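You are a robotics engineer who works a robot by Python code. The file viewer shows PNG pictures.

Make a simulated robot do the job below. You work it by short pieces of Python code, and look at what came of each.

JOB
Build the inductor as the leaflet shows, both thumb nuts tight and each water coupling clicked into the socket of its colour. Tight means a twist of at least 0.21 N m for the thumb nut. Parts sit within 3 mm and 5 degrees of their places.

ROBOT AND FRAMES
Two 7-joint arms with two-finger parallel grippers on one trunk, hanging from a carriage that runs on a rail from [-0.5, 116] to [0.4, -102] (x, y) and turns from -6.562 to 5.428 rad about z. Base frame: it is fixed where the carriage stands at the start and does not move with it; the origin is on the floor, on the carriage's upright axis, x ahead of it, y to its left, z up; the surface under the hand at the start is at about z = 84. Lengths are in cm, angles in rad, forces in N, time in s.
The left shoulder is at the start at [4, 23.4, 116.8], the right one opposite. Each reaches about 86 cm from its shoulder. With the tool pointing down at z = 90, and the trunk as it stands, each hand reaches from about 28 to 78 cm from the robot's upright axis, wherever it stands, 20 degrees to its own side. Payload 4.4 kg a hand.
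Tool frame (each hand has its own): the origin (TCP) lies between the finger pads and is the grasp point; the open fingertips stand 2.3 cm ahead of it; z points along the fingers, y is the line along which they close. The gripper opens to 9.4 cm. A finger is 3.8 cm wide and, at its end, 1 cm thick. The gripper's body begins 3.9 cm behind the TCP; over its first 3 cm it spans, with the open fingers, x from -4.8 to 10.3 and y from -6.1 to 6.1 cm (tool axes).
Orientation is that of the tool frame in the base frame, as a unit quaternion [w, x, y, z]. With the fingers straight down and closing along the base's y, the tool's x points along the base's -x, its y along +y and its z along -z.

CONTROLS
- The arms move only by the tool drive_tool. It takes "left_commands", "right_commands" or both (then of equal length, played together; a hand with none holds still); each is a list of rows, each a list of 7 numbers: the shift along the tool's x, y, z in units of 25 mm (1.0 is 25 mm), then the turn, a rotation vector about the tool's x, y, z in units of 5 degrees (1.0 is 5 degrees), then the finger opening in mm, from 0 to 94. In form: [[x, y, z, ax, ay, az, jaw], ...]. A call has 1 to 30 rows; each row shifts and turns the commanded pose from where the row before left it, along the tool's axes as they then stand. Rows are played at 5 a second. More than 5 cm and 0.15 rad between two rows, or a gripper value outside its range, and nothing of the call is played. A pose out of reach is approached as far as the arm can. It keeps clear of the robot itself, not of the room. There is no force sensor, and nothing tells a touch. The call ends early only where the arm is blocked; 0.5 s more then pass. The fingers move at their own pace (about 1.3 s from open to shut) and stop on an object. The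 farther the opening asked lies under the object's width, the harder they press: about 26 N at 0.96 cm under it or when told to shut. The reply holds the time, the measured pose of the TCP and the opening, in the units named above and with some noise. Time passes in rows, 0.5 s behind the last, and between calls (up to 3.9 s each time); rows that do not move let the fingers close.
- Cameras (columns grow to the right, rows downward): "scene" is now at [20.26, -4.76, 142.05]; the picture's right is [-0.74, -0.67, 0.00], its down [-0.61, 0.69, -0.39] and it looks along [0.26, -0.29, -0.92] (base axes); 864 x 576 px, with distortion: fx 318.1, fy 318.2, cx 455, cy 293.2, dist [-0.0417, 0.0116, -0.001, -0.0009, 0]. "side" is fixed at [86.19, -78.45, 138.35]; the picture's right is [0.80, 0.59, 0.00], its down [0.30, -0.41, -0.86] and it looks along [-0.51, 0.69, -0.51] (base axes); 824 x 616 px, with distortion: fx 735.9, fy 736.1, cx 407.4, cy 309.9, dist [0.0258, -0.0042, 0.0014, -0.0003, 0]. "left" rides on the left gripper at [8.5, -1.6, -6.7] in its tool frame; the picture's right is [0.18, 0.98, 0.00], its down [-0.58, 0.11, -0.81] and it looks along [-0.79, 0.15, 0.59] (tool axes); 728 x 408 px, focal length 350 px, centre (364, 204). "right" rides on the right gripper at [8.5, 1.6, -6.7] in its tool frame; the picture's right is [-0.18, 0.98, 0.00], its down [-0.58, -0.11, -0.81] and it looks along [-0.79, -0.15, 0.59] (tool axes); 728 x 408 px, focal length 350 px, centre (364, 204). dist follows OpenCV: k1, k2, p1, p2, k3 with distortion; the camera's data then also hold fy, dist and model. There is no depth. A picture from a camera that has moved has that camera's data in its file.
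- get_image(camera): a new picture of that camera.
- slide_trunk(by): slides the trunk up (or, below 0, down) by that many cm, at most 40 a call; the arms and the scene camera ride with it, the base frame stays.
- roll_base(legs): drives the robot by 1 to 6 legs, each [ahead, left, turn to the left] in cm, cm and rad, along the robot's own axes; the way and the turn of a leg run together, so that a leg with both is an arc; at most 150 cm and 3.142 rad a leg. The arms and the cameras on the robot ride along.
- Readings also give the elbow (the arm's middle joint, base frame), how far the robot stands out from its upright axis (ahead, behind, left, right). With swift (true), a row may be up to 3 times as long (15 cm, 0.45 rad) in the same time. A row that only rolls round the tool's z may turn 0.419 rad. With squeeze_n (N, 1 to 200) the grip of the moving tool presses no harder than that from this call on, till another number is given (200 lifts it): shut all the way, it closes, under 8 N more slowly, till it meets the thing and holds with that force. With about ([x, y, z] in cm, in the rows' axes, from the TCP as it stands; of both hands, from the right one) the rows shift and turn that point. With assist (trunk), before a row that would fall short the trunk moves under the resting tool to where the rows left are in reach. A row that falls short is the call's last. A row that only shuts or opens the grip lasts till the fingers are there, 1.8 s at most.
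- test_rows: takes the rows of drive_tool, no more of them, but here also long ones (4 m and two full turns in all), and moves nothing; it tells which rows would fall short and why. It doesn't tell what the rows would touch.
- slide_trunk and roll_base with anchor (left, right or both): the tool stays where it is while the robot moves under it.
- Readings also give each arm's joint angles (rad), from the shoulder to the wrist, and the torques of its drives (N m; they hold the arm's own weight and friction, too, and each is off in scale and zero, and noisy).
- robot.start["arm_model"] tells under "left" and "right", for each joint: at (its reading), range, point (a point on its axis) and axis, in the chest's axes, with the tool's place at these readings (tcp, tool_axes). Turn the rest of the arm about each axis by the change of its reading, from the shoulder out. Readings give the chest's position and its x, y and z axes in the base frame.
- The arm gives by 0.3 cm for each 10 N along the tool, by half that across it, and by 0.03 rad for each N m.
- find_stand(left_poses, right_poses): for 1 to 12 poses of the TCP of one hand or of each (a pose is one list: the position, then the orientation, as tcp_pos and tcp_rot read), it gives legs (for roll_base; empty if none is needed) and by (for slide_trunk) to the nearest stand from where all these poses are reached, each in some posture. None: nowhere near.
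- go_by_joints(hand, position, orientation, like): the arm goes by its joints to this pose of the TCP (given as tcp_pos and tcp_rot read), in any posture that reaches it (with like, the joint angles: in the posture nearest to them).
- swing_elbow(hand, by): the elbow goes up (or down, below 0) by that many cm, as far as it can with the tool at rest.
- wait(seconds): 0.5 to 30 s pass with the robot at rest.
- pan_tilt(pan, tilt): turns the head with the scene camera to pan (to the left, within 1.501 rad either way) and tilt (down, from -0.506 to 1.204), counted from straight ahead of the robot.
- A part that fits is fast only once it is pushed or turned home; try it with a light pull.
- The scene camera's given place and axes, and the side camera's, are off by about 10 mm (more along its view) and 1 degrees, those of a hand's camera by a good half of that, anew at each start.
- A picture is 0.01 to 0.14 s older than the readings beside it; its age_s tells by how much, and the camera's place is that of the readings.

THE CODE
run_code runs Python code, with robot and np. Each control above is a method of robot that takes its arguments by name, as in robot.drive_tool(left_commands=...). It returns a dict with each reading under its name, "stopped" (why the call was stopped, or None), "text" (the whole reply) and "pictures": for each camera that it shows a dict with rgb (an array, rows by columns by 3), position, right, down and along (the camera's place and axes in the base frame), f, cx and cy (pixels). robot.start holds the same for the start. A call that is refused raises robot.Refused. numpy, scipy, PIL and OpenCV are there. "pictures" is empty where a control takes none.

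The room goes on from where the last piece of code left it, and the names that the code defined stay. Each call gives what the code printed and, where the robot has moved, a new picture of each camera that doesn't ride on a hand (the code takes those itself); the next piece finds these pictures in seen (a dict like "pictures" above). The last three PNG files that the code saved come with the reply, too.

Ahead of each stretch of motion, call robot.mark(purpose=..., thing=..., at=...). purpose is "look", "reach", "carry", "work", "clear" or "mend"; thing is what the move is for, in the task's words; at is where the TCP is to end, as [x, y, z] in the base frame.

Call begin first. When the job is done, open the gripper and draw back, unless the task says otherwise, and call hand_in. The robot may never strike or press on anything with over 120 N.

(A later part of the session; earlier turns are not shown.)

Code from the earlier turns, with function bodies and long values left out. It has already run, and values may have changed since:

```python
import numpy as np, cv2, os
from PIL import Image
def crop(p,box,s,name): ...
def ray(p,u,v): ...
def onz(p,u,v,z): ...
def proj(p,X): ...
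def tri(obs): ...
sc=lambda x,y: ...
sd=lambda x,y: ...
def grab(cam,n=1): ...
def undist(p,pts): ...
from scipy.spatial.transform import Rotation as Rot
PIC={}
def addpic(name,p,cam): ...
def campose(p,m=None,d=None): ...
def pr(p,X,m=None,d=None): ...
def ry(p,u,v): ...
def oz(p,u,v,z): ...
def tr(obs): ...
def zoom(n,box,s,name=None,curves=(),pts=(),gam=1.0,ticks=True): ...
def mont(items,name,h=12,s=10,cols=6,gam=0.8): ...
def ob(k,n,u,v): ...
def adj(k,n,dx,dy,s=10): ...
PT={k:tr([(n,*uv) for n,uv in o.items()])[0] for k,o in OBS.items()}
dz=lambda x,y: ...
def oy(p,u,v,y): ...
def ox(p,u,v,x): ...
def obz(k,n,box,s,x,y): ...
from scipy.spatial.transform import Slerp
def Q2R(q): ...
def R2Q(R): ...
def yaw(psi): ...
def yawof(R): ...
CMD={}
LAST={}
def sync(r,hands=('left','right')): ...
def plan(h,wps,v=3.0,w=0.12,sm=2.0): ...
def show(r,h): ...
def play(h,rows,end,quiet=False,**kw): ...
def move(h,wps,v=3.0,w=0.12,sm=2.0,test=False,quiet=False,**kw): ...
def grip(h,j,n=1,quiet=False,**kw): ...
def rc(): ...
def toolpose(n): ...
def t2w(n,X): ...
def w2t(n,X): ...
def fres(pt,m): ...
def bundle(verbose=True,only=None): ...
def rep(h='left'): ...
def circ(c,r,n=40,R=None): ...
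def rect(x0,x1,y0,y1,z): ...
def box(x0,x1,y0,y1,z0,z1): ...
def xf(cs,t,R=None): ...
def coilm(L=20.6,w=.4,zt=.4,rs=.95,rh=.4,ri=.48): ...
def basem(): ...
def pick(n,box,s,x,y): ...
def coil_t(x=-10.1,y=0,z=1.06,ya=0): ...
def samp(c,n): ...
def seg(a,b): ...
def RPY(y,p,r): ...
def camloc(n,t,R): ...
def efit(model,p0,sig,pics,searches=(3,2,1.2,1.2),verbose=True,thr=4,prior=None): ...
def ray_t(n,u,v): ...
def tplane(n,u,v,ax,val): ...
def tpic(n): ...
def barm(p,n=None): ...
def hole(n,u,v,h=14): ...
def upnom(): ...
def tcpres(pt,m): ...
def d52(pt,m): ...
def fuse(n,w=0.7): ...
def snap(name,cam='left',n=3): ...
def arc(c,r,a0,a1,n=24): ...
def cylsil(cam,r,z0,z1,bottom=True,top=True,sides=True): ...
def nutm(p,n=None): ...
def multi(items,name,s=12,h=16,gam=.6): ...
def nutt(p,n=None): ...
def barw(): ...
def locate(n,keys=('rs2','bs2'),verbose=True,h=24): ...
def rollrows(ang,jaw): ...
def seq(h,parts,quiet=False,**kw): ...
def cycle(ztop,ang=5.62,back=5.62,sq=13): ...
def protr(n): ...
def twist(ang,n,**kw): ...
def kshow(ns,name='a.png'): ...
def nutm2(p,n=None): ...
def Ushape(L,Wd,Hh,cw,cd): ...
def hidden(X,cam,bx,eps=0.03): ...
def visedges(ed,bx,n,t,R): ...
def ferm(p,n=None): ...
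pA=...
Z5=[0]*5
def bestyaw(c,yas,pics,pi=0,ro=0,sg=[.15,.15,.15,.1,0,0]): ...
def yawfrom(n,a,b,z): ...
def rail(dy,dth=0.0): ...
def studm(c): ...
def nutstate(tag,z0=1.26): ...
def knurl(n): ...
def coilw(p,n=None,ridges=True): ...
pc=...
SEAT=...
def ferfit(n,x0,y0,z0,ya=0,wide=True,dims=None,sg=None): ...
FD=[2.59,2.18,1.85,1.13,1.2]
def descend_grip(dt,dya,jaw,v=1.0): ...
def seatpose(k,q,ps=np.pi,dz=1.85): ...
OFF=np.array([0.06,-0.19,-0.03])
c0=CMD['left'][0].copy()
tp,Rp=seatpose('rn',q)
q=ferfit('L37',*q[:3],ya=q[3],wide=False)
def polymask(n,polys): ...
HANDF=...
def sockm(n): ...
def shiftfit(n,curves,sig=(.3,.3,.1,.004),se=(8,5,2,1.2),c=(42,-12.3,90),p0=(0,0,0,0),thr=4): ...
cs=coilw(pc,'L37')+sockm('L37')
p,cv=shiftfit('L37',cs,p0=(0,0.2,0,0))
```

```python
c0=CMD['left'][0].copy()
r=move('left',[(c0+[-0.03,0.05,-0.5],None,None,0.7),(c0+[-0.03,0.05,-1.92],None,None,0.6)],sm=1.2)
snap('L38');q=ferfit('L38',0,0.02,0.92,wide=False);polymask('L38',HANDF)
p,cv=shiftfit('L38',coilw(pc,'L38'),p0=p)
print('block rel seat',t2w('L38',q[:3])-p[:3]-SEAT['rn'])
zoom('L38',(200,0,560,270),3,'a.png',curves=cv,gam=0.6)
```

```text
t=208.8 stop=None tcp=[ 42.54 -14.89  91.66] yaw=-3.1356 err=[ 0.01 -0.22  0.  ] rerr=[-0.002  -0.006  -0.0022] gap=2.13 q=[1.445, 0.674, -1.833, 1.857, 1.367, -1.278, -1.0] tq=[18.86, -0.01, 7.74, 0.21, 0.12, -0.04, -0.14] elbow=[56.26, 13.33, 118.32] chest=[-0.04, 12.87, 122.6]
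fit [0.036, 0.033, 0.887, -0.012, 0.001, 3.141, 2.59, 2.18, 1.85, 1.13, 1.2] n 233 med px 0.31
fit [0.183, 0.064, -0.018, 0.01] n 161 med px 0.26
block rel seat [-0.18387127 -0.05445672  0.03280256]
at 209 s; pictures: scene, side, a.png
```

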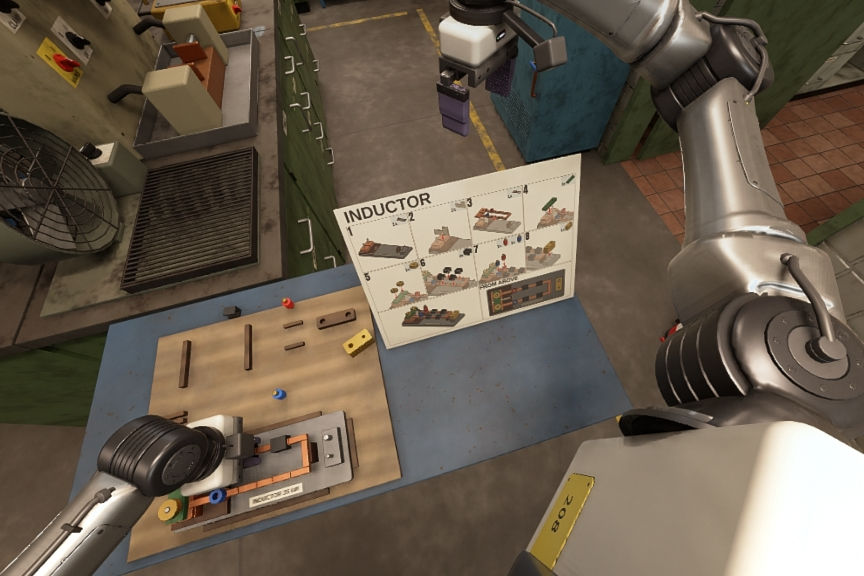

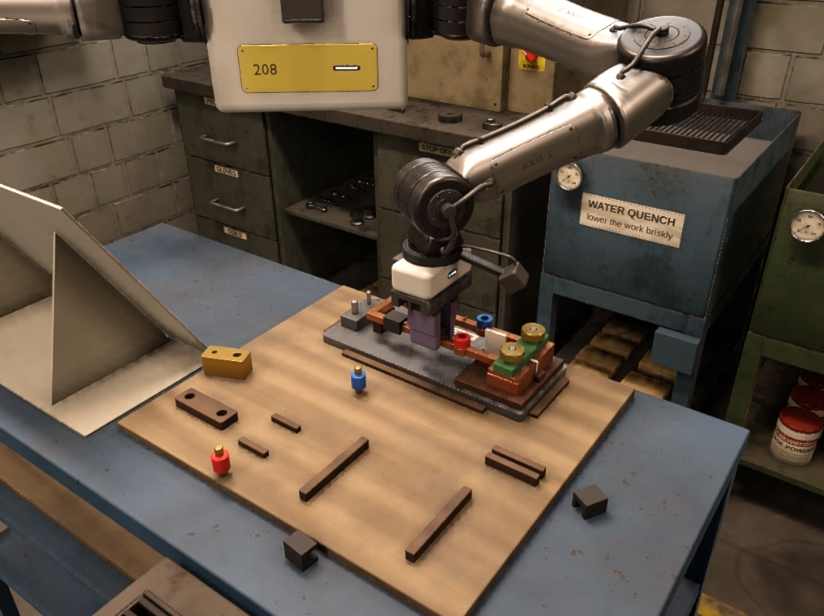

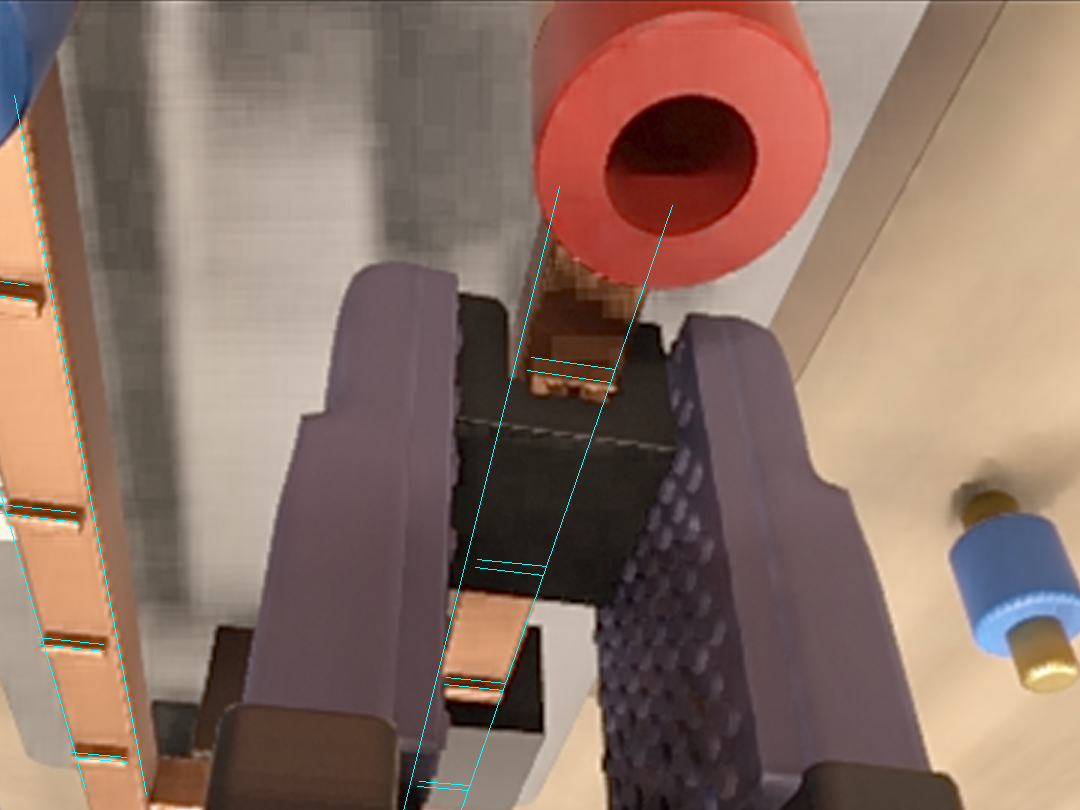

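```python
p,cv=shiftfit('L38',coilw(pc,'L38')+sockm('L38'),p0=(0,0.05,0,0),se=(3,2,1.2))
print('block rel seat',t2w('L38',q[:3])-p[:3]-SEAT['rn'])
zoom('L38',(200,0,560,270),3,'a.png',curves=cv,gam=0.6)
snap('D38','side');snap('S38','scene')
ims=[]
for n in ['D38','S38','S1','S2','L2','L9','L15','L17','L3','S3']:
    u,v=pr(n,[49.2,-45.95,85.0])[0];print(n,round(u),round(v))
    h=30 if n[0]=='D' else 20 if n[0]=='S' else 40
    ims.append(zoom(n,(int(u-h),int(v-h),int(u+h),int(v+h)),300/(2*h),gam=0.5))
W=Image.new('RGB',(1500,600))
for i,im in enumerate(ims):W.paste(im,(300*(i%5),300*(i//5)))
W.save('b.png')
```

```text
fit [0.011, 0.028, -0.014, 0.004] n 279 med px 0.27
block rel seat [-0.01224209 -0.01816892  0.02842975]
D38 301 550
S38 232 312
S1 486 182
S2 231 368
L2 416 121
L9 18 -7
L15 592 169
L17 281 299
L3 59 -51
S3 230 368
at 209 s; pictures: a.png, b.png
```

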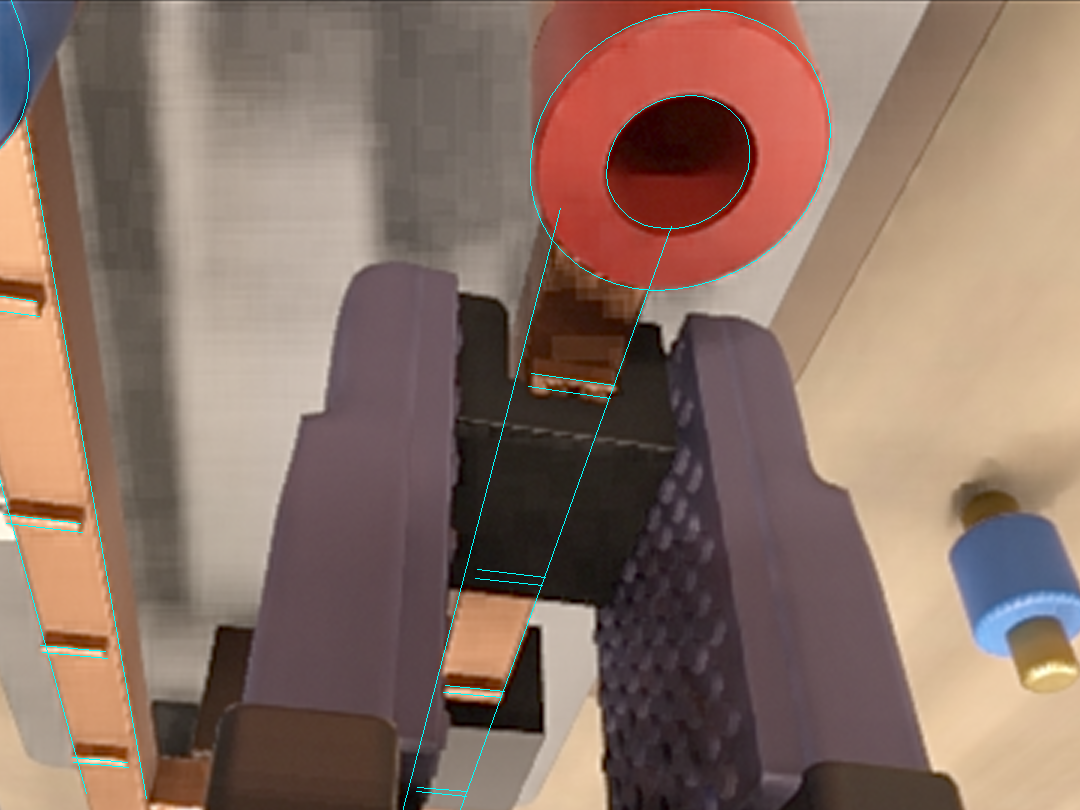

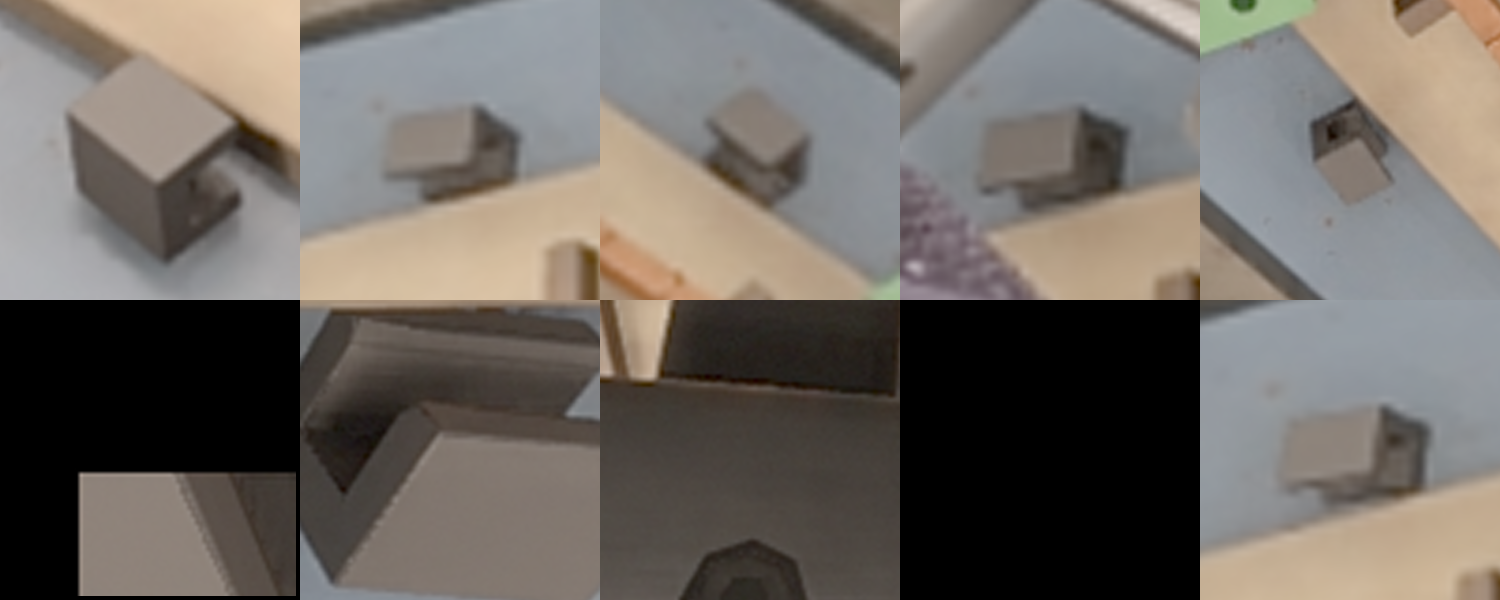

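```python
pB=efit(ferm,[49.2,-46.87,85.0,0.0,0,np.pi/2,*FD],[.4,.4,.15,.2,0,0]+Z5,['D38','L2'],searches=(5,3,2,1.2),thr=3)
pB2=efit(ferm,pB,[.4,.4,.15,.2,0,0]+Z5,['L15'],searches=(12,8,5,3,2,1.2),thr=3)
ims=[]
for n,pp in [('D38',pB),('L2',pB),('L15',pB2),('S2',pB)]:
    u,v=pr(n,[49.2,-45.95,85.0])[0]
    h=30 if n[0]=='D' else 20 if n[0]=='S' else 30 if n=='L2' else 100
    ims.append(zoom(n,(int(u-h),int(v-h),int(u+h),int(v+h)),500/(2*h),gam=0.5,curves=ferm(pp,n)))
W=Image.new('RGB',(1000,1000))
for i,im in enumerate(ims):W.paste(im,(500*(i%2),500*(i//2)))
W.save('b.png')
zoom('L15',(0,0,728,408),1.6,'a.png')
zoom('S38',(0,100,400,450),3,'c.png',gam=0.7)
```

```text
fit [49.153, -46.895, 85.0, -0.12, 0.0, 1.571, 2.59, 2.18, 1.85, 1.13, 1.2] n 203 med px 0.17
fit [49.184, -46.848, 85.012, -0.106, 0.0, 1.571, 2.59, 2.18, 1.85, 1.13, 1.2] n 366 med px 0.26
at 209 s; pictures: b.png, a.png, c.png
```

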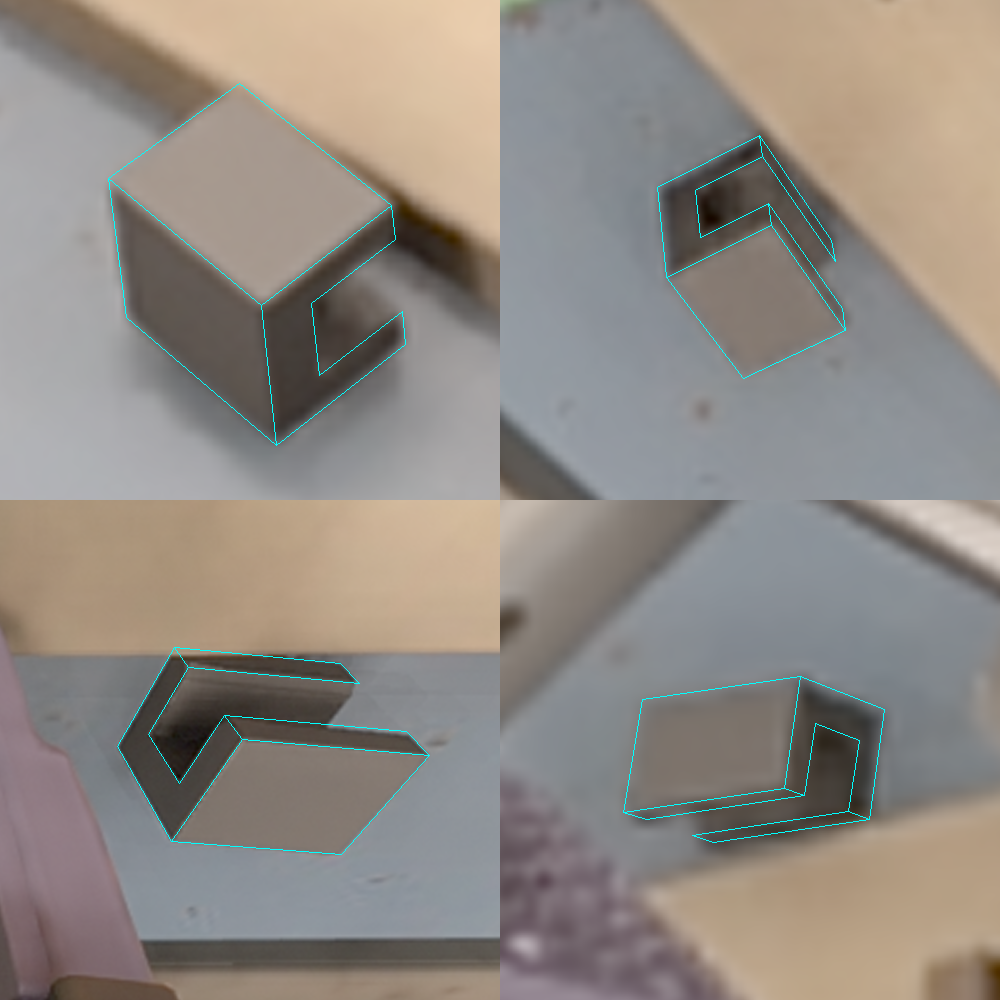

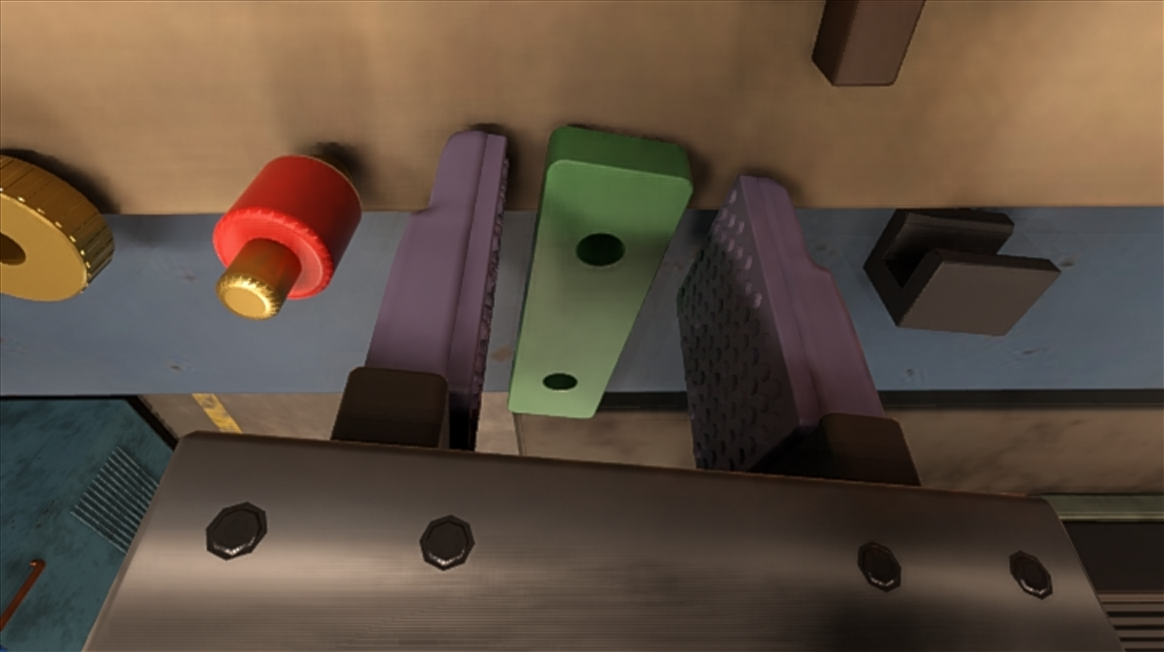

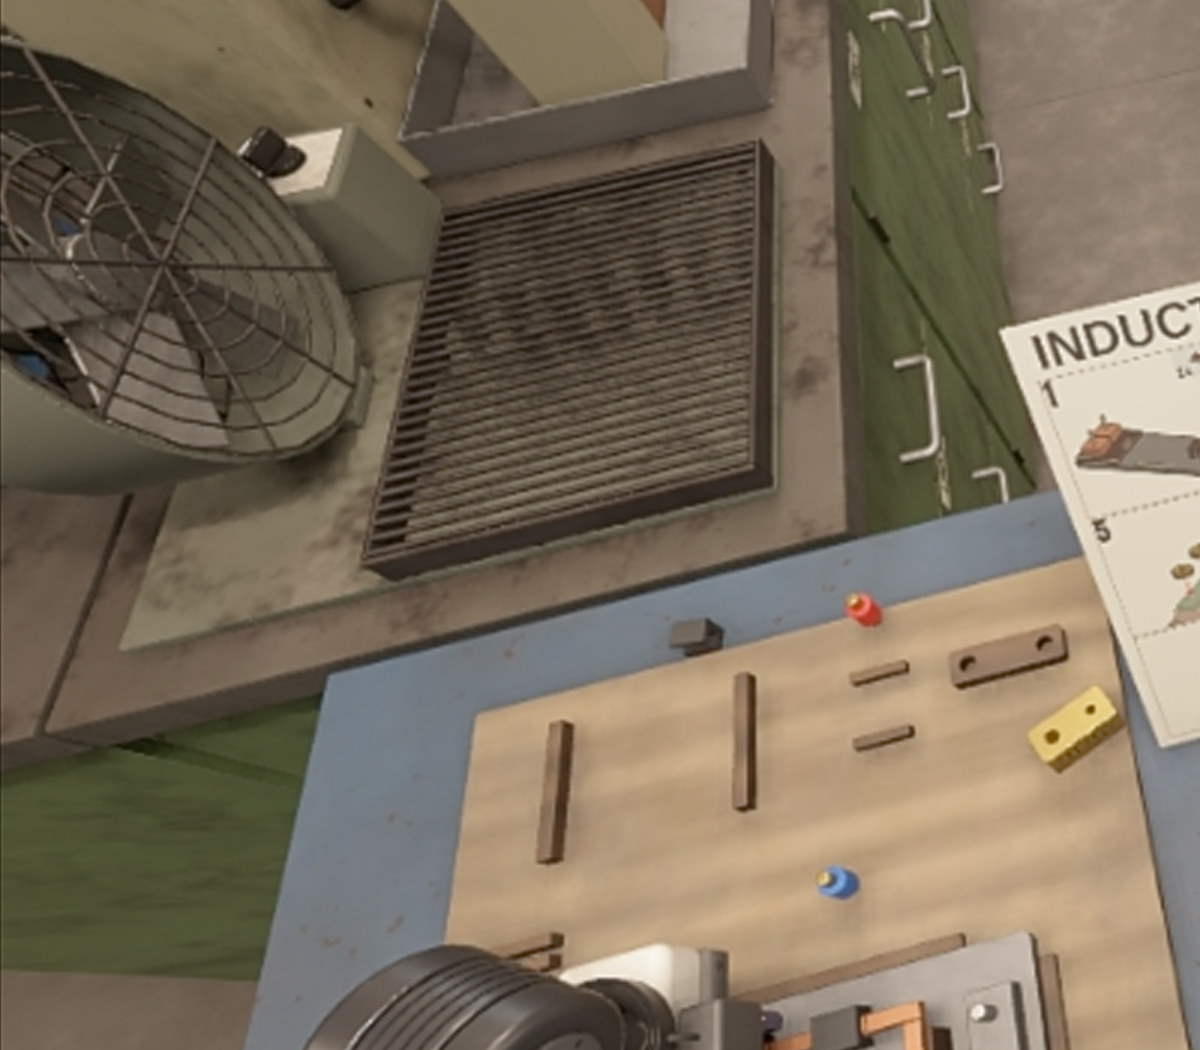

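```python
am=robot.start['arm_model']['left']
print(am)
print({k:v for k,v in LAST.items() if k not in('pictures','text')})
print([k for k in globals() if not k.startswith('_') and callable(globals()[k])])
zoom('S1',(330,0,700,260),3,'a.png',gam=0.7)
zoom('D38',(0,460,330,616),3.4,'b.png',gam=0.7)
zoom('S2',(0,130,400,430),3,'c.png',gam=0.7)
```

```text
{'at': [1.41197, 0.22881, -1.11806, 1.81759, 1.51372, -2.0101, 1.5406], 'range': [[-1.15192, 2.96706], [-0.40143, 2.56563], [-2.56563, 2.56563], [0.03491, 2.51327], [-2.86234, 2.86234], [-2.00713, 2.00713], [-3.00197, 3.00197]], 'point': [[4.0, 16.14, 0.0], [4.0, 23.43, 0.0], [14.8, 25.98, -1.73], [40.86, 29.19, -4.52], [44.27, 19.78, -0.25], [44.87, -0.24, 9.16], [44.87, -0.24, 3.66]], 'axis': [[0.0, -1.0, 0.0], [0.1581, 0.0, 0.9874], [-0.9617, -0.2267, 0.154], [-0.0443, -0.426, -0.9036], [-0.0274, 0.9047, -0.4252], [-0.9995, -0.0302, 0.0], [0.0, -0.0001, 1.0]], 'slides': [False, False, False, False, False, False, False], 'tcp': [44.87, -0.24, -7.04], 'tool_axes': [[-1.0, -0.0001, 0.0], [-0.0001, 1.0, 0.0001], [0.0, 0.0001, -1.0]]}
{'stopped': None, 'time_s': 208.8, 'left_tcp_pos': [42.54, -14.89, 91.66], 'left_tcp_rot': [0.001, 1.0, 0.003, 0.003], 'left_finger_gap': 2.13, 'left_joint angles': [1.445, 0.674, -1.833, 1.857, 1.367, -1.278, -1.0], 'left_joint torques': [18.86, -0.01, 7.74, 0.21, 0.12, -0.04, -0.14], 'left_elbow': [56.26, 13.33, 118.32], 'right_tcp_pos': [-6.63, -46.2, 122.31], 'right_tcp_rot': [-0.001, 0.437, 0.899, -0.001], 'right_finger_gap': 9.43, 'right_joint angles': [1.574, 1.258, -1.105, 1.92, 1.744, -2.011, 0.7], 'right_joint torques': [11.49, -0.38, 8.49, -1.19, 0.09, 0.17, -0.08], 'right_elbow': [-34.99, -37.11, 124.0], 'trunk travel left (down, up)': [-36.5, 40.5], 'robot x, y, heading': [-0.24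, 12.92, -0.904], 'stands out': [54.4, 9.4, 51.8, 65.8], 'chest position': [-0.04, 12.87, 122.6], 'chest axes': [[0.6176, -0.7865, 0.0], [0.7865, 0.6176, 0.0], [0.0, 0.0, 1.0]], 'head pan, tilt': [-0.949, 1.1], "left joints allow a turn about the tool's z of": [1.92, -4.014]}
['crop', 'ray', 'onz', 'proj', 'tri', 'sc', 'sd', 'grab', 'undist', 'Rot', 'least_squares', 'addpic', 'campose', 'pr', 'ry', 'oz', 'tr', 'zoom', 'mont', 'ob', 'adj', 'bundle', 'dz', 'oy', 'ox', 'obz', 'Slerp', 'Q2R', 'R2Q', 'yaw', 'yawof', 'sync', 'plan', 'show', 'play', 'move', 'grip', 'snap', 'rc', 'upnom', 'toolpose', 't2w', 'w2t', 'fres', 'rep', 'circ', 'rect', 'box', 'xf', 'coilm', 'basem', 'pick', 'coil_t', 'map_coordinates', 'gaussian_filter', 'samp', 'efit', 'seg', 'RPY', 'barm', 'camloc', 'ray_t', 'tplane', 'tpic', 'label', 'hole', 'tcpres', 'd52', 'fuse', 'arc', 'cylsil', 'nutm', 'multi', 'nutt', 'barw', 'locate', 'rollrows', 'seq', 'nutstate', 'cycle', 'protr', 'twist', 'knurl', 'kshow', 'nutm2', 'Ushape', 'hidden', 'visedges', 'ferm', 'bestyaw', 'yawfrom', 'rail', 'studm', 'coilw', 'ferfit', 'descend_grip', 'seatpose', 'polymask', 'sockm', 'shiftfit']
at 209 s; pictures: a.png, b.png, c.png
```

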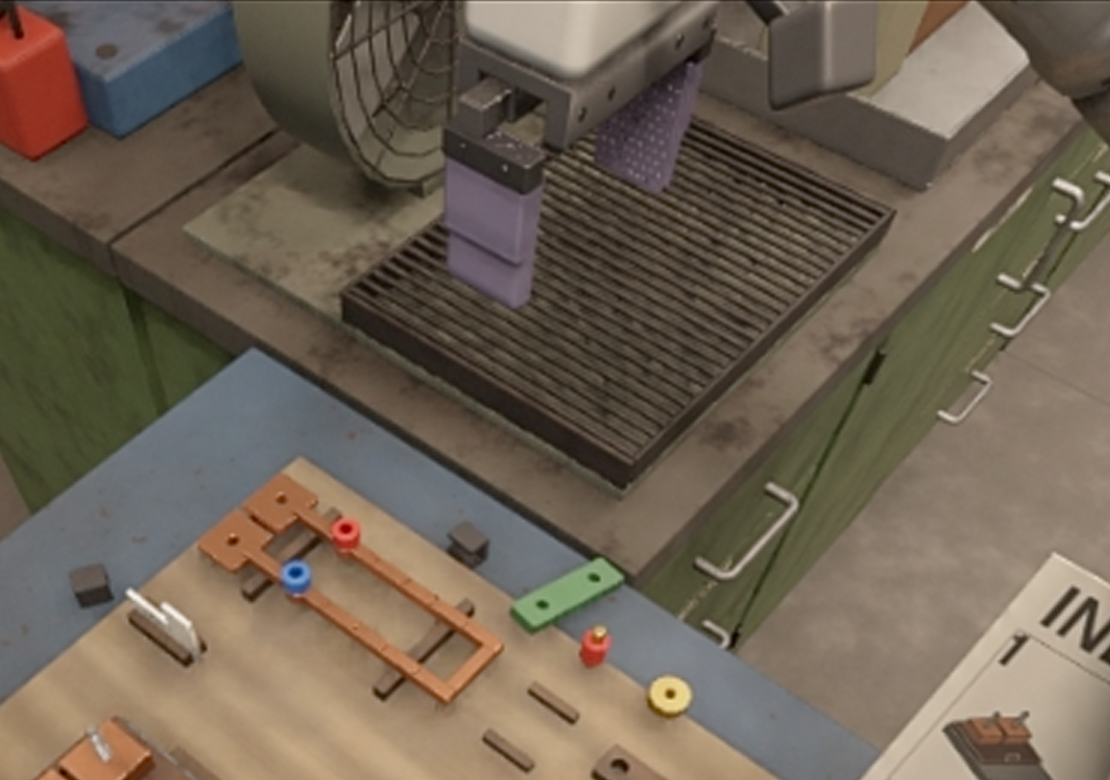

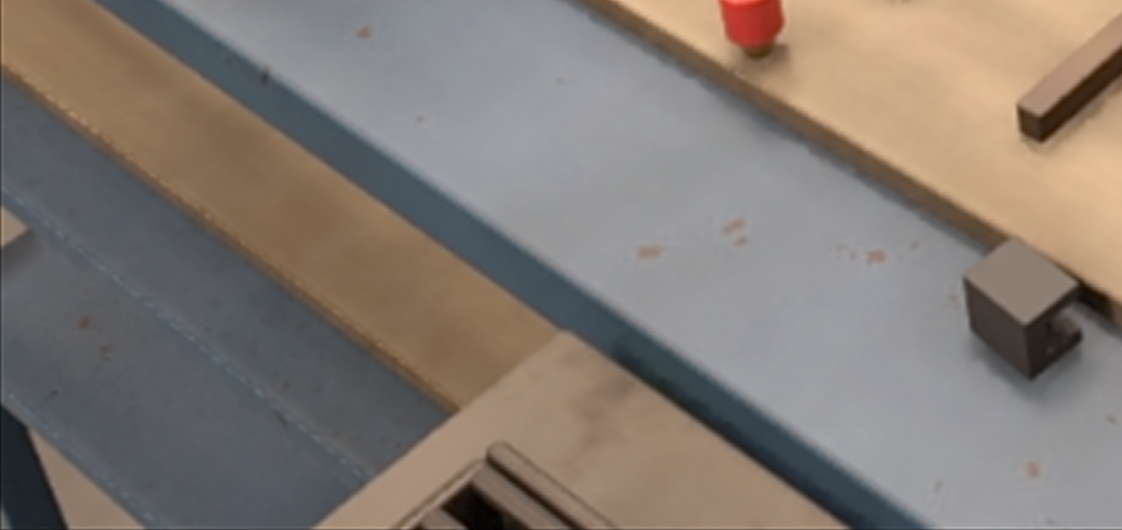

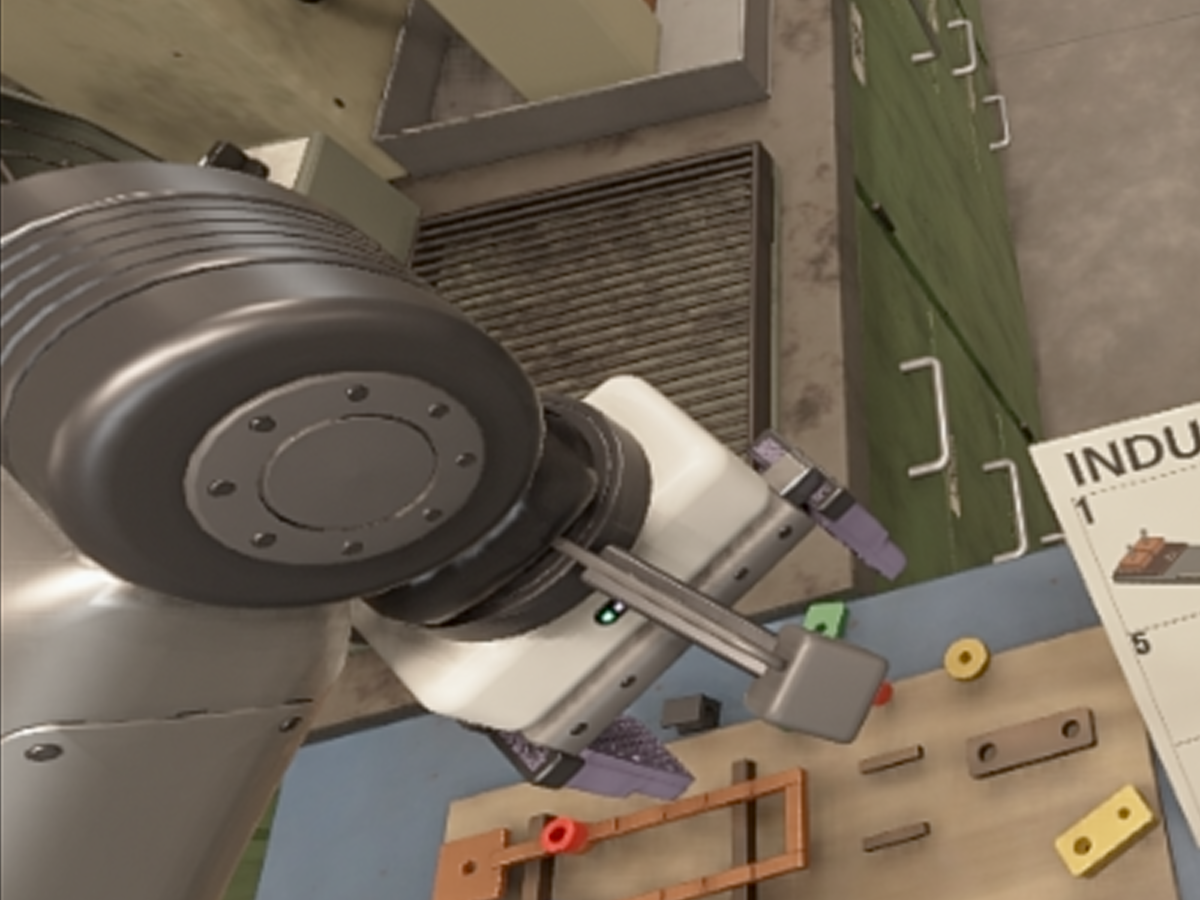

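```python
print('grille corner',tr([('S1',330+630/3,460/3),('S38',757/3,100+465/3),('D38',497/3.4,460+445/3.4)]))
print('bench corner',tr([('S1',330+628/3,570/3),('S38',848/3,100+531/3),('D38',567/3.4,460+332/3.4)]))
print('grille corner2',tr([('S1',330+343/3,295/3),('S38',364/3,100+556/3)]))
AT=np.array(am['at']);RG=np.array(am['range']);JP=np.array(am['point']);JA=np.array(am['axis']);JA/=np.linalg.norm(JA,axis=1)[:,None]
def fk(qq,ch,th):
    R=np.eye(3);t=np.zeros(3);pts=[];ax=[]
    for i in range(7):
        pts.append(R@JP[i]+t);ax.append(R@JA[i])
        Ri=Rot.from_rotvec(JA[i]*(qq[i]-AT[i])).as_matrix();t=R@(JP[i]-Ri@JP[i])+t;R=R@Ri
    C=Rot.from_euler('z',th).as_matrix()
    return C@(R@np.array(am['tcp'])+t)+ch,C@R@np.array(am['tool_axes']).T,np.array(pts)@C.T+ch,np.array(ax)@C.T
def ikstep(qq,p,R,ch,th,it=30):
    qq=np.array(qq,float)
    for _ in range(it):
        t,M,pts,ax=fk(qq,ch,th);e=np.r_[(p-t)/30,Rot.from_matrix(R.as_matrix()@M.T).as_rotvec()]
        if np.linalg.norm(e)<1e-4:break
        J=np.vstack([np.cross(ax,t-pts).T/30,ax.T]);dq=J.T@np.linalg.solve(J@J.T+1e-4*np.eye(6),e);qq+=dq*min(1,0.3/np.abs(dq).max())
    return qq,np.linalg.norm(e),pts
qn=np.array(LAST['left_joint angles']);print(fk(qn,np.array(LAST['chest position']),-0.904)[0],fk(qn,np.array(LAST['chest position']),-0.904)[2].round(1))
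def tilt(psi,a):return yaw(psi)*Rot.from_euler('y',-a)   # a>0: fingertips lean along psi
print(tilt(np.pi/2,0.5).as_matrix().round(2))
def follow(q0,poses,ch,th,n=12):
    qq=np.array(q0);t,M,_,_=fk(qq,ch,th);p0,R0=t,Rot.from_matrix(M);out=[]
    for p,R in poses:
        sl=Slerp([0,1],Rot.concatenate([R0,R]));mm=9
        for s in np.linspace(0,1,n+1)[1:]:
            qq,e,pts=ikstep(qq,p0+(p-p0)*s,sl(s),ch,th);mm=min(mm,np.minimum(qq-RG[:,0],RG[:,1]-qq).min())
        out.append((qq.copy(),e,mm,pts[3]));p0,R0=np.array(p),R
    return out
for y0 in(0,-8,-14,-20):
  for ps,a in((-np.pi/2,-0.785),(-np.pi/2,-0.6),(np.pi/2,0.52)):
    ch=np.array([0,y0,122.6]);Rk=tilt(ps-0.11,a);pk=np.array([49.2,-46.86,86.1])-Rk.apply([0,0,1.65])
    Rl=Rot.from_euler('x',-np.pi/2)*tilt(ps,a);pl=SEAT['bf']+[0,1.09,0]-Rl.apply([0,0,1.65])
    o=follow(qn,[(np.array([50,-25+y0/2,97.]),yaw(-2.3 if ps<0 else 2.3)),(pk,Rk),(np.array([43,-27,100.]),yaw(ps)),(pl,Rl)],ch,-0.904)
    print(y0,round(ps,1),a)
    for k in(1,3):print('   ',o[k][0].round(2),round(o[k][1],3),round(o[k][2],2),o[k][3].round(0))
```

```text
grille corner (array([ 43.64424363, -58.12864484,  87.79521531]), [[0.6, 0.9], [-1.7, 0.4], [-0.2, 0.0]])
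bench corner (array([ 38.81015597, -53.07126192,  83.75413054]), [[1.5, 1.1], [-2.0, -0.2], [0.3, 0.1]])
grille corner2 (array([ 76.21613883, -61.1209729 ,  84.54018434]), [[-0.1, -0.9], [1.3, 0.7]])
[ 42.69380252 -14.86272242  91.61337884] [[ 15.1  19.7 122.6]
 [ 20.8  24.2 122.6]
 [ 31.7  21.7 121.5]
 [ 56.4  13.  117.9]
 [ 53.8   3.1 114.3]
 [ 42.6 -14.9 107.8]
 [ 42.6 -14.9 102.3]]
[[-0.   -1.    0.  ]
 [-0.88  0.    0.48]
 [-0.48  0.   -0.88]]
0 -1.6 -0.785
    [ 1.34 -0.21 -1.93  0.22  1.58 -1.96 -0.37] 0.324 0.04 [ 29. -24. 112.]
    [ 0.83 -0.61 -1.41 -2.21  3.01 -2.03 -2.23] 0.0 -2.25 [ 15. -20. 103.]
0 -1.6 -0.6
    [ 1.3  -0.28 -1.89  0.01  1.55 -1.82 -0.48] 0.213 -0.02 [ 36. -22. 113.]
    [ 0.85 -0.54 -1.25 -2.17  3.15 -2.16 -2.31] 0.0 -2.22 [ 18. -21. 103.]
0 1.6 0.52
    [ 1.32 -0.21 -1.93  0.14  1.65 -1.74 -3.55] 0.188 -0.55 [ 39. -21. 114.]
    [ 0.8  -0.53 -1.26 -2.14  3.27 -2.22 -5.4 ] 0.0 -2.4 [ 18. -20. 102.]
-8 -1.6 -0.785
    [ 1.31 -0.07 -1.94  0.43  1.58 -1.93 -0.28] 0.07 0.07 [ 34. -30. 110.]
    [ 1.02  1.68 -2.1   2.6  -0.28 -0.49  1.19] 0.0 -0.12 [ 49.  28. 122.]
-8 -1.6 -0.6
    [ 1.31 -0.03 -1.89  0.46  1.58 -1.78 -0.26] 0.0 0.23 [ 40. -27. 112.]
    [ 1.03  1.67 -2.22  2.54 -0.95 -0.45  1.74] 0.0 -0.1 [ 49.  28. 122.]
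-8 1.6 0.52
    [ 1.36  0.06 -1.95  0.65  1.67 -1.68 -3.31] 0.0 -0.31 [ 43. -26. 114.]
    [ 1.16  1.67 -2.38  2.5  -1.21 -0.47 -1.18] 0.0 -0.09 [ 49.  28. 121.]
-14 -1.6 -0.785
    [ 1.33  0.13 -1.94  0.77  1.61 -1.9  -0.11] 0.0 0.11 [ 45. -30. 113.]
    [ 1.3   1.97 -2.41  2.58 -0.04 -0.25  0.77] 0.0 -0.15 [ 41.  29. 124.]
-14 -1.6 -0.6
    [ 1.36  0.25 -1.89  1.    1.59 -1.75 -0.  ] 0.0 0.25 [ 48. -27. 114.]
    [ 1.51  2.1  -2.59  2.5  -0.3  -0.02  0.92] 0.0 -0.14 [ 36.  32. 121.]
-14 1.6 0.52
    [ 1.41  0.29 -1.96  1.08  1.66 -1.64 -3.11] 0.0 -0.11 [ 49. -26. 116.]
    [ 1.59  2.17 -2.65  2.46 -0.16  0.08 -2.4 ] 0.0 -0.13 [ 34.  33. 120.]
-20 -1.6 -0.785
    [ 1.36  0.33 -1.94  1.15  1.62 -1.87  0.07] 0.0 0.13 [ 50. -30. 114.]
    [ 1.17  2.15 -2.36  2.51  0.53 -0.02  0.09] 0.0 -0.17 [ 35.  26. 128.]
-20 -1.6 -0.6
    [ 1.37  0.43 -1.89  1.3   1.57 -1.73  0.13] 0.0 0.28 [ 52. -28. 115.]
    [ 1.24  2.16 -2.47  2.42  0.44  0.23  0.12] 0.0 -0.16 [ 35.  26. 127.]
-20 1.6 0.52
    [ 1.44  0.45 -1.99  1.37  1.63 -1.6  -2.99] 0.0 0.01 [ 53. -27. 117.]
    [ 1.2   2.11 -2.49  2.38  0.62  0.37 -3.22] 0.0 -0.21 [ 36.  25. 127.]
at 209 s; pictures: none, as the robot has not moved
```

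```python
for n,u,v,z in [('S38',520,168,0),('S38',497,115,0),('S38',605,160,0),('S38',690,118,0),('D38',400,283,0),('D38',330,278,0),('D38',684,445,0),('D38',745,470,0),('D38',545,335,0)]:
    print(n,u,v,oz(n,u,v,z).round(0))
qq=qn.copy()
for y0,y1,zc in((-18,0,129.6),(-18,2,129.6),(-20,0,131)):
    ps=-np.pi/2;a=-0.785
    Rk=tilt(ps-0.11,a);pk=np.array([49.2,-46.86,86.1])-Rk.apply([0,0,1.65])
    Rl=Rot.from_euler('x',-np.pi/2)*tilt(ps,a);pl=SEAT['bf']+[0,1.09,0]-Rl.apply([0,0,1.65])
    o=follow(qn,[(pk-Rk.apply([0,0,4]),Rk),(pk,Rk),(pk+[0,0,8],Rk)],np.array([0,y0,zc]),-0.904)
    o2=follow(o[-1][0],[(np.array([42,-16,98.]),yaw(ps)),(pl+[0,0,4],Rl),(pl,Rl),(pl-Rl.apply([0,0,4]),Rl),(np.array([55,-15,98.]),yaw(-1.9)),(pA[:3]+[0,0,1],yaw(pA[3]-np.pi)),(SEAT['bn']+[0,0,4],yaw(np.pi))],np.array([0,y1,zc]),-0.904)
    print(y0,y1,zc)
    for k in o+o2:print('   ',k[0].round(2),round(k[1],3),round(k[2],2),k[3].round(0))
zoom('S1',(0,0,864,576),1.4,'a.png')
zoom('S38',(430,0,864,300),2.5,'b.png')
```

```text
S38 520 168 [ -75. -154.    0.]
S38 497 115 [ -79. -210.    0.]
S38 605 160 [-131. -145.    0.]
S38 690 118 [-212. -166.    0.]
D38 400 283 [-69. 127.   0.]
D38 330 278 [-95. 114.   0.]
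D38 684 445 [53. 96.  0.]
D38 745 470 [70. 95.  0.]
D38 545 335 [ -5. 125.   0.]
-18 0 129.6
    [ 1.26  0.11 -1.95  0.73  1.57 -1.85 -0.12] 0.0 0.16 [ 44. -34. 117.]
    [ 1.22  0.18 -1.96  0.81  1.56 -1.8  -0.08] 0.0 0.16 [ 45. -32. 116.]
    [ 1.36  0.28 -1.92  1.07  1.61 -1.9   0.04] 0.0 0.1 [ 49. -30. 121.]
    [ 1.35  0.96 -1.82  2.19  1.21 -1.31  0.63] 0.0 0.16 [ 58.  11. 124.]
    [ 0.85  1.37 -1.82  2.5  -0.12 -0.67  1.18] 0.0 0.02 [ 54.  28. 122.]
    [ 0.77  1.31 -1.82  2.39 -0.26 -0.65  1.27] 0.0 0.02 [ 54.  27. 120.]
    [ 0.77  1.43 -1.83  2.49 -0.27 -0.62  1.25] 0.0 0.03 [ 53.  30. 123.]
    [ 1.44  1.08 -1.85  1.91  1.37 -1.22 -0.13] 0.0 0.04 [ 58.  15. 126.]
    [ 1.24  0.66 -1.8   0.94  1.6  -1.07 -0.88] 0.0 0.67 [ 55.   1. 119.]
    [ 1.39  1.08 -2.01  2.27  1.09 -1.18 -0.94] 0.0 0.24 [ 58.  16. 125.]
-18 2 129.6
    [ 1.26  0.11 -1.95  0.73  1.57 -1.85 -0.12] 0.0 0.16 [ 44. -34. 117.]
    [ 1.22  0.18 -1.96  0.81  1.56 -1.8  -0.08] 0.0 0.16 [ 45. -32. 116.]
    [ 1.36  0.28 -1.92  1.07  1.61 -1.9   0.04] 0.0 0.1 [ 49. -30. 121.]
    [ 1.36  0.91 -1.8   2.14  1.24 -1.31  0.63] 0.0 0.16 [ 58.  11. 124.]
    [ 0.86  1.31 -1.78  2.48 -0.06 -0.71  1.15] 0.0 0.03 [ 54.  28. 121.]
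    [ 0.78  1.26 -1.79  2.38 -0.18 -0.67  1.22] 0.0 0.04 [ 54.  27. 119.]
    [ 0.78  1.37 -1.79  2.47 -0.19 -0.65  1.2 ] 0.0 0.04 [ 53.  30. 122.]
    [ 1.47  1.03 -1.89  1.86  1.4  -1.2  -0.12] 0.0 0.06 [ 58.  15. 126.]
    [ 1.24  0.59 -1.81  0.85  1.64 -1.07 -0.91] 0.0 0.68 [ 54.   1. 118.]
    [ 1.43  1.02 -2.04  2.23  1.12 -1.16 -0.92] 0.0 0.29 [ 58.  15. 125.]
-20 0 131
    [ 1.25  0.17 -1.95  0.83  1.56 -1.82 -0.07] 0.0 0.19 [ 45. -34. 118.]
    [ 1.21  0.23 -1.96  0.89  1.54 -1.77 -0.04] 0.0 0.19 [ 47. -32. 117.]
    [ 1.34  0.33 -1.93  1.14  1.6  -1.88  0.07] 0.0 0.13 [ 50. -30. 122.]
    [ 1.33  0.95 -1.83  2.17  1.19 -1.29  0.63] 0.0 0.18 [ 58.  11. 124.]
    [ 0.8   1.35 -1.8   2.46 -0.17 -0.66  1.2 ] 0.0 0.05 [ 54.  28. 123.]
    [ 0.72  1.28 -1.8   2.36 -0.29 -0.64  1.29] 0.0 0.06 [ 54.  26. 120.]
    [ 0.72  1.4  -1.81  2.45 -0.31 -0.61  1.28] 0.0 0.06 [ 53.  30. 124.]
    [ 1.43  1.07 -1.89  1.89  1.36 -1.18 -0.12] 0.0 0.08 [ 58.  15. 127.]
    [ 1.22  0.64 -1.82  0.9   1.63 -1.04 -0.9 ] 0.0 0.68 [ 55.   0. 119.]
    [ 1.39  1.06 -2.06  2.24  1.06 -1.14 -0.92] 0.0 0.27 [ 58.  15. 126.]
at 209 s; pictures: a.png, b.png
```

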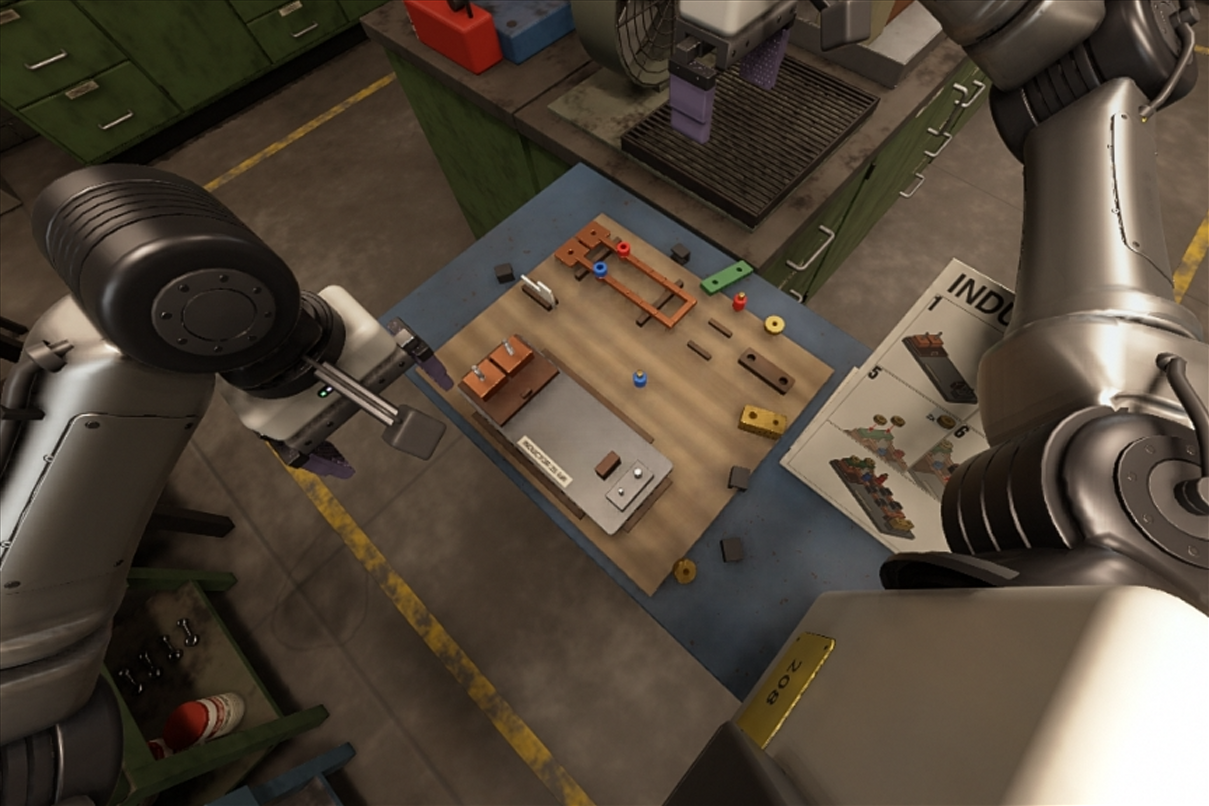

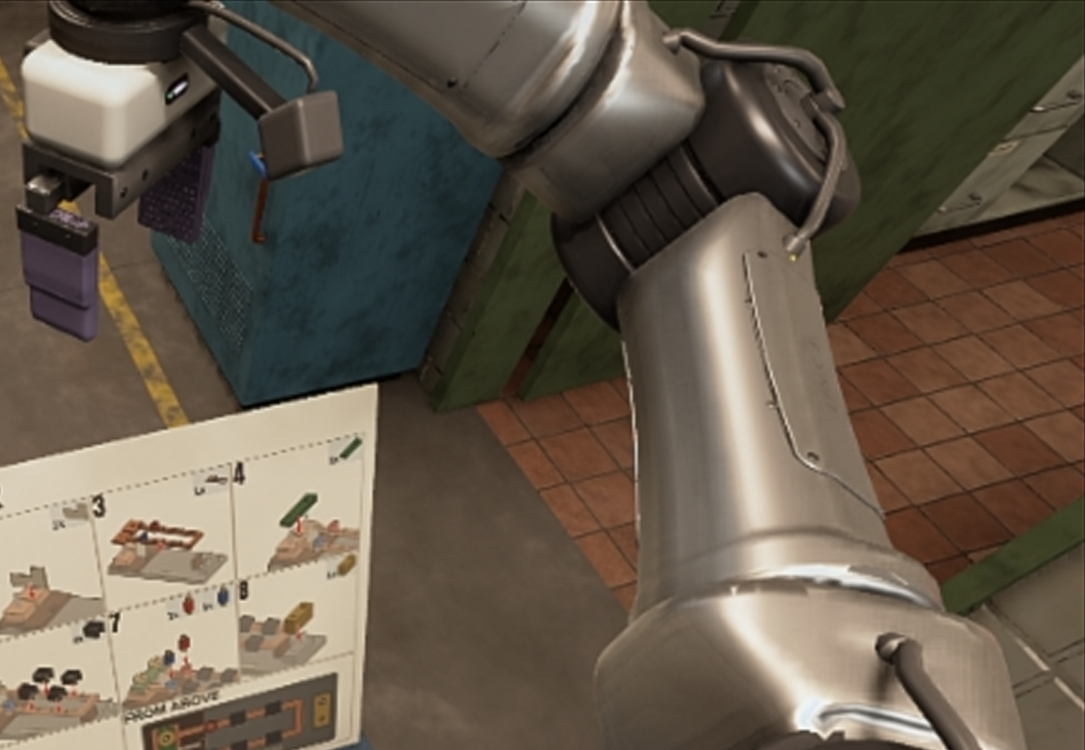

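```python
robot.mark(purpose='clear',thing='second black U block on the red leg',at=[42.6,-14.9,101.7])
grip('left',38,quiet=True)
r=robot.slide_trunk(by=10);LAST.update(r);sync(r);print(r['stopped'],r['time_s'],r['left_tcp_pos'],r['chest position'])
snap('L39')
robot.mark(purpose='reach',thing='black U block (ferrite) that lies on its side',at=[49.1,-48.0,87.3])
rail(-34);OFF=np.zeros(3)
print(CMD['left'])
zoom('L39',(0,0,728,408),1.6,'a.png',gam=0.7,curves=[c for k in('rf','rn') for c in ferm([*SEAT[k],0.005,0,0,*FD],'L39')])
snap('L40');zoom('L40',(0,0,728,408),1.6,'b.png',gam=0.7,curves=ferm(pB2,'L40'))
```

```text
None 211.2 [42.69, -14.94, 101.59] [-0.09, 13.02, 132.53]
None 214.1 [-0.1, -21.24, -0.895] [0.1, -21.2, 132.55] [42.85, -48.99, 101.57] [0.001, 1.0, 0.005, 0.003] [-6.14, -80.52, 132.24]
[array([ 42.85, -48.99, 101.57]), Rotation.from_matrix(array([[ 0.999932  ,  0.00999365,  0.00600979],
                            [ 0.01000565, -0.999948  , -0.00196993],
                            [ 0.00598979,  0.00202993, -0.99998   ]])), 38.0]
at 214 s; pictures: scene, side, a.png, b.png
```

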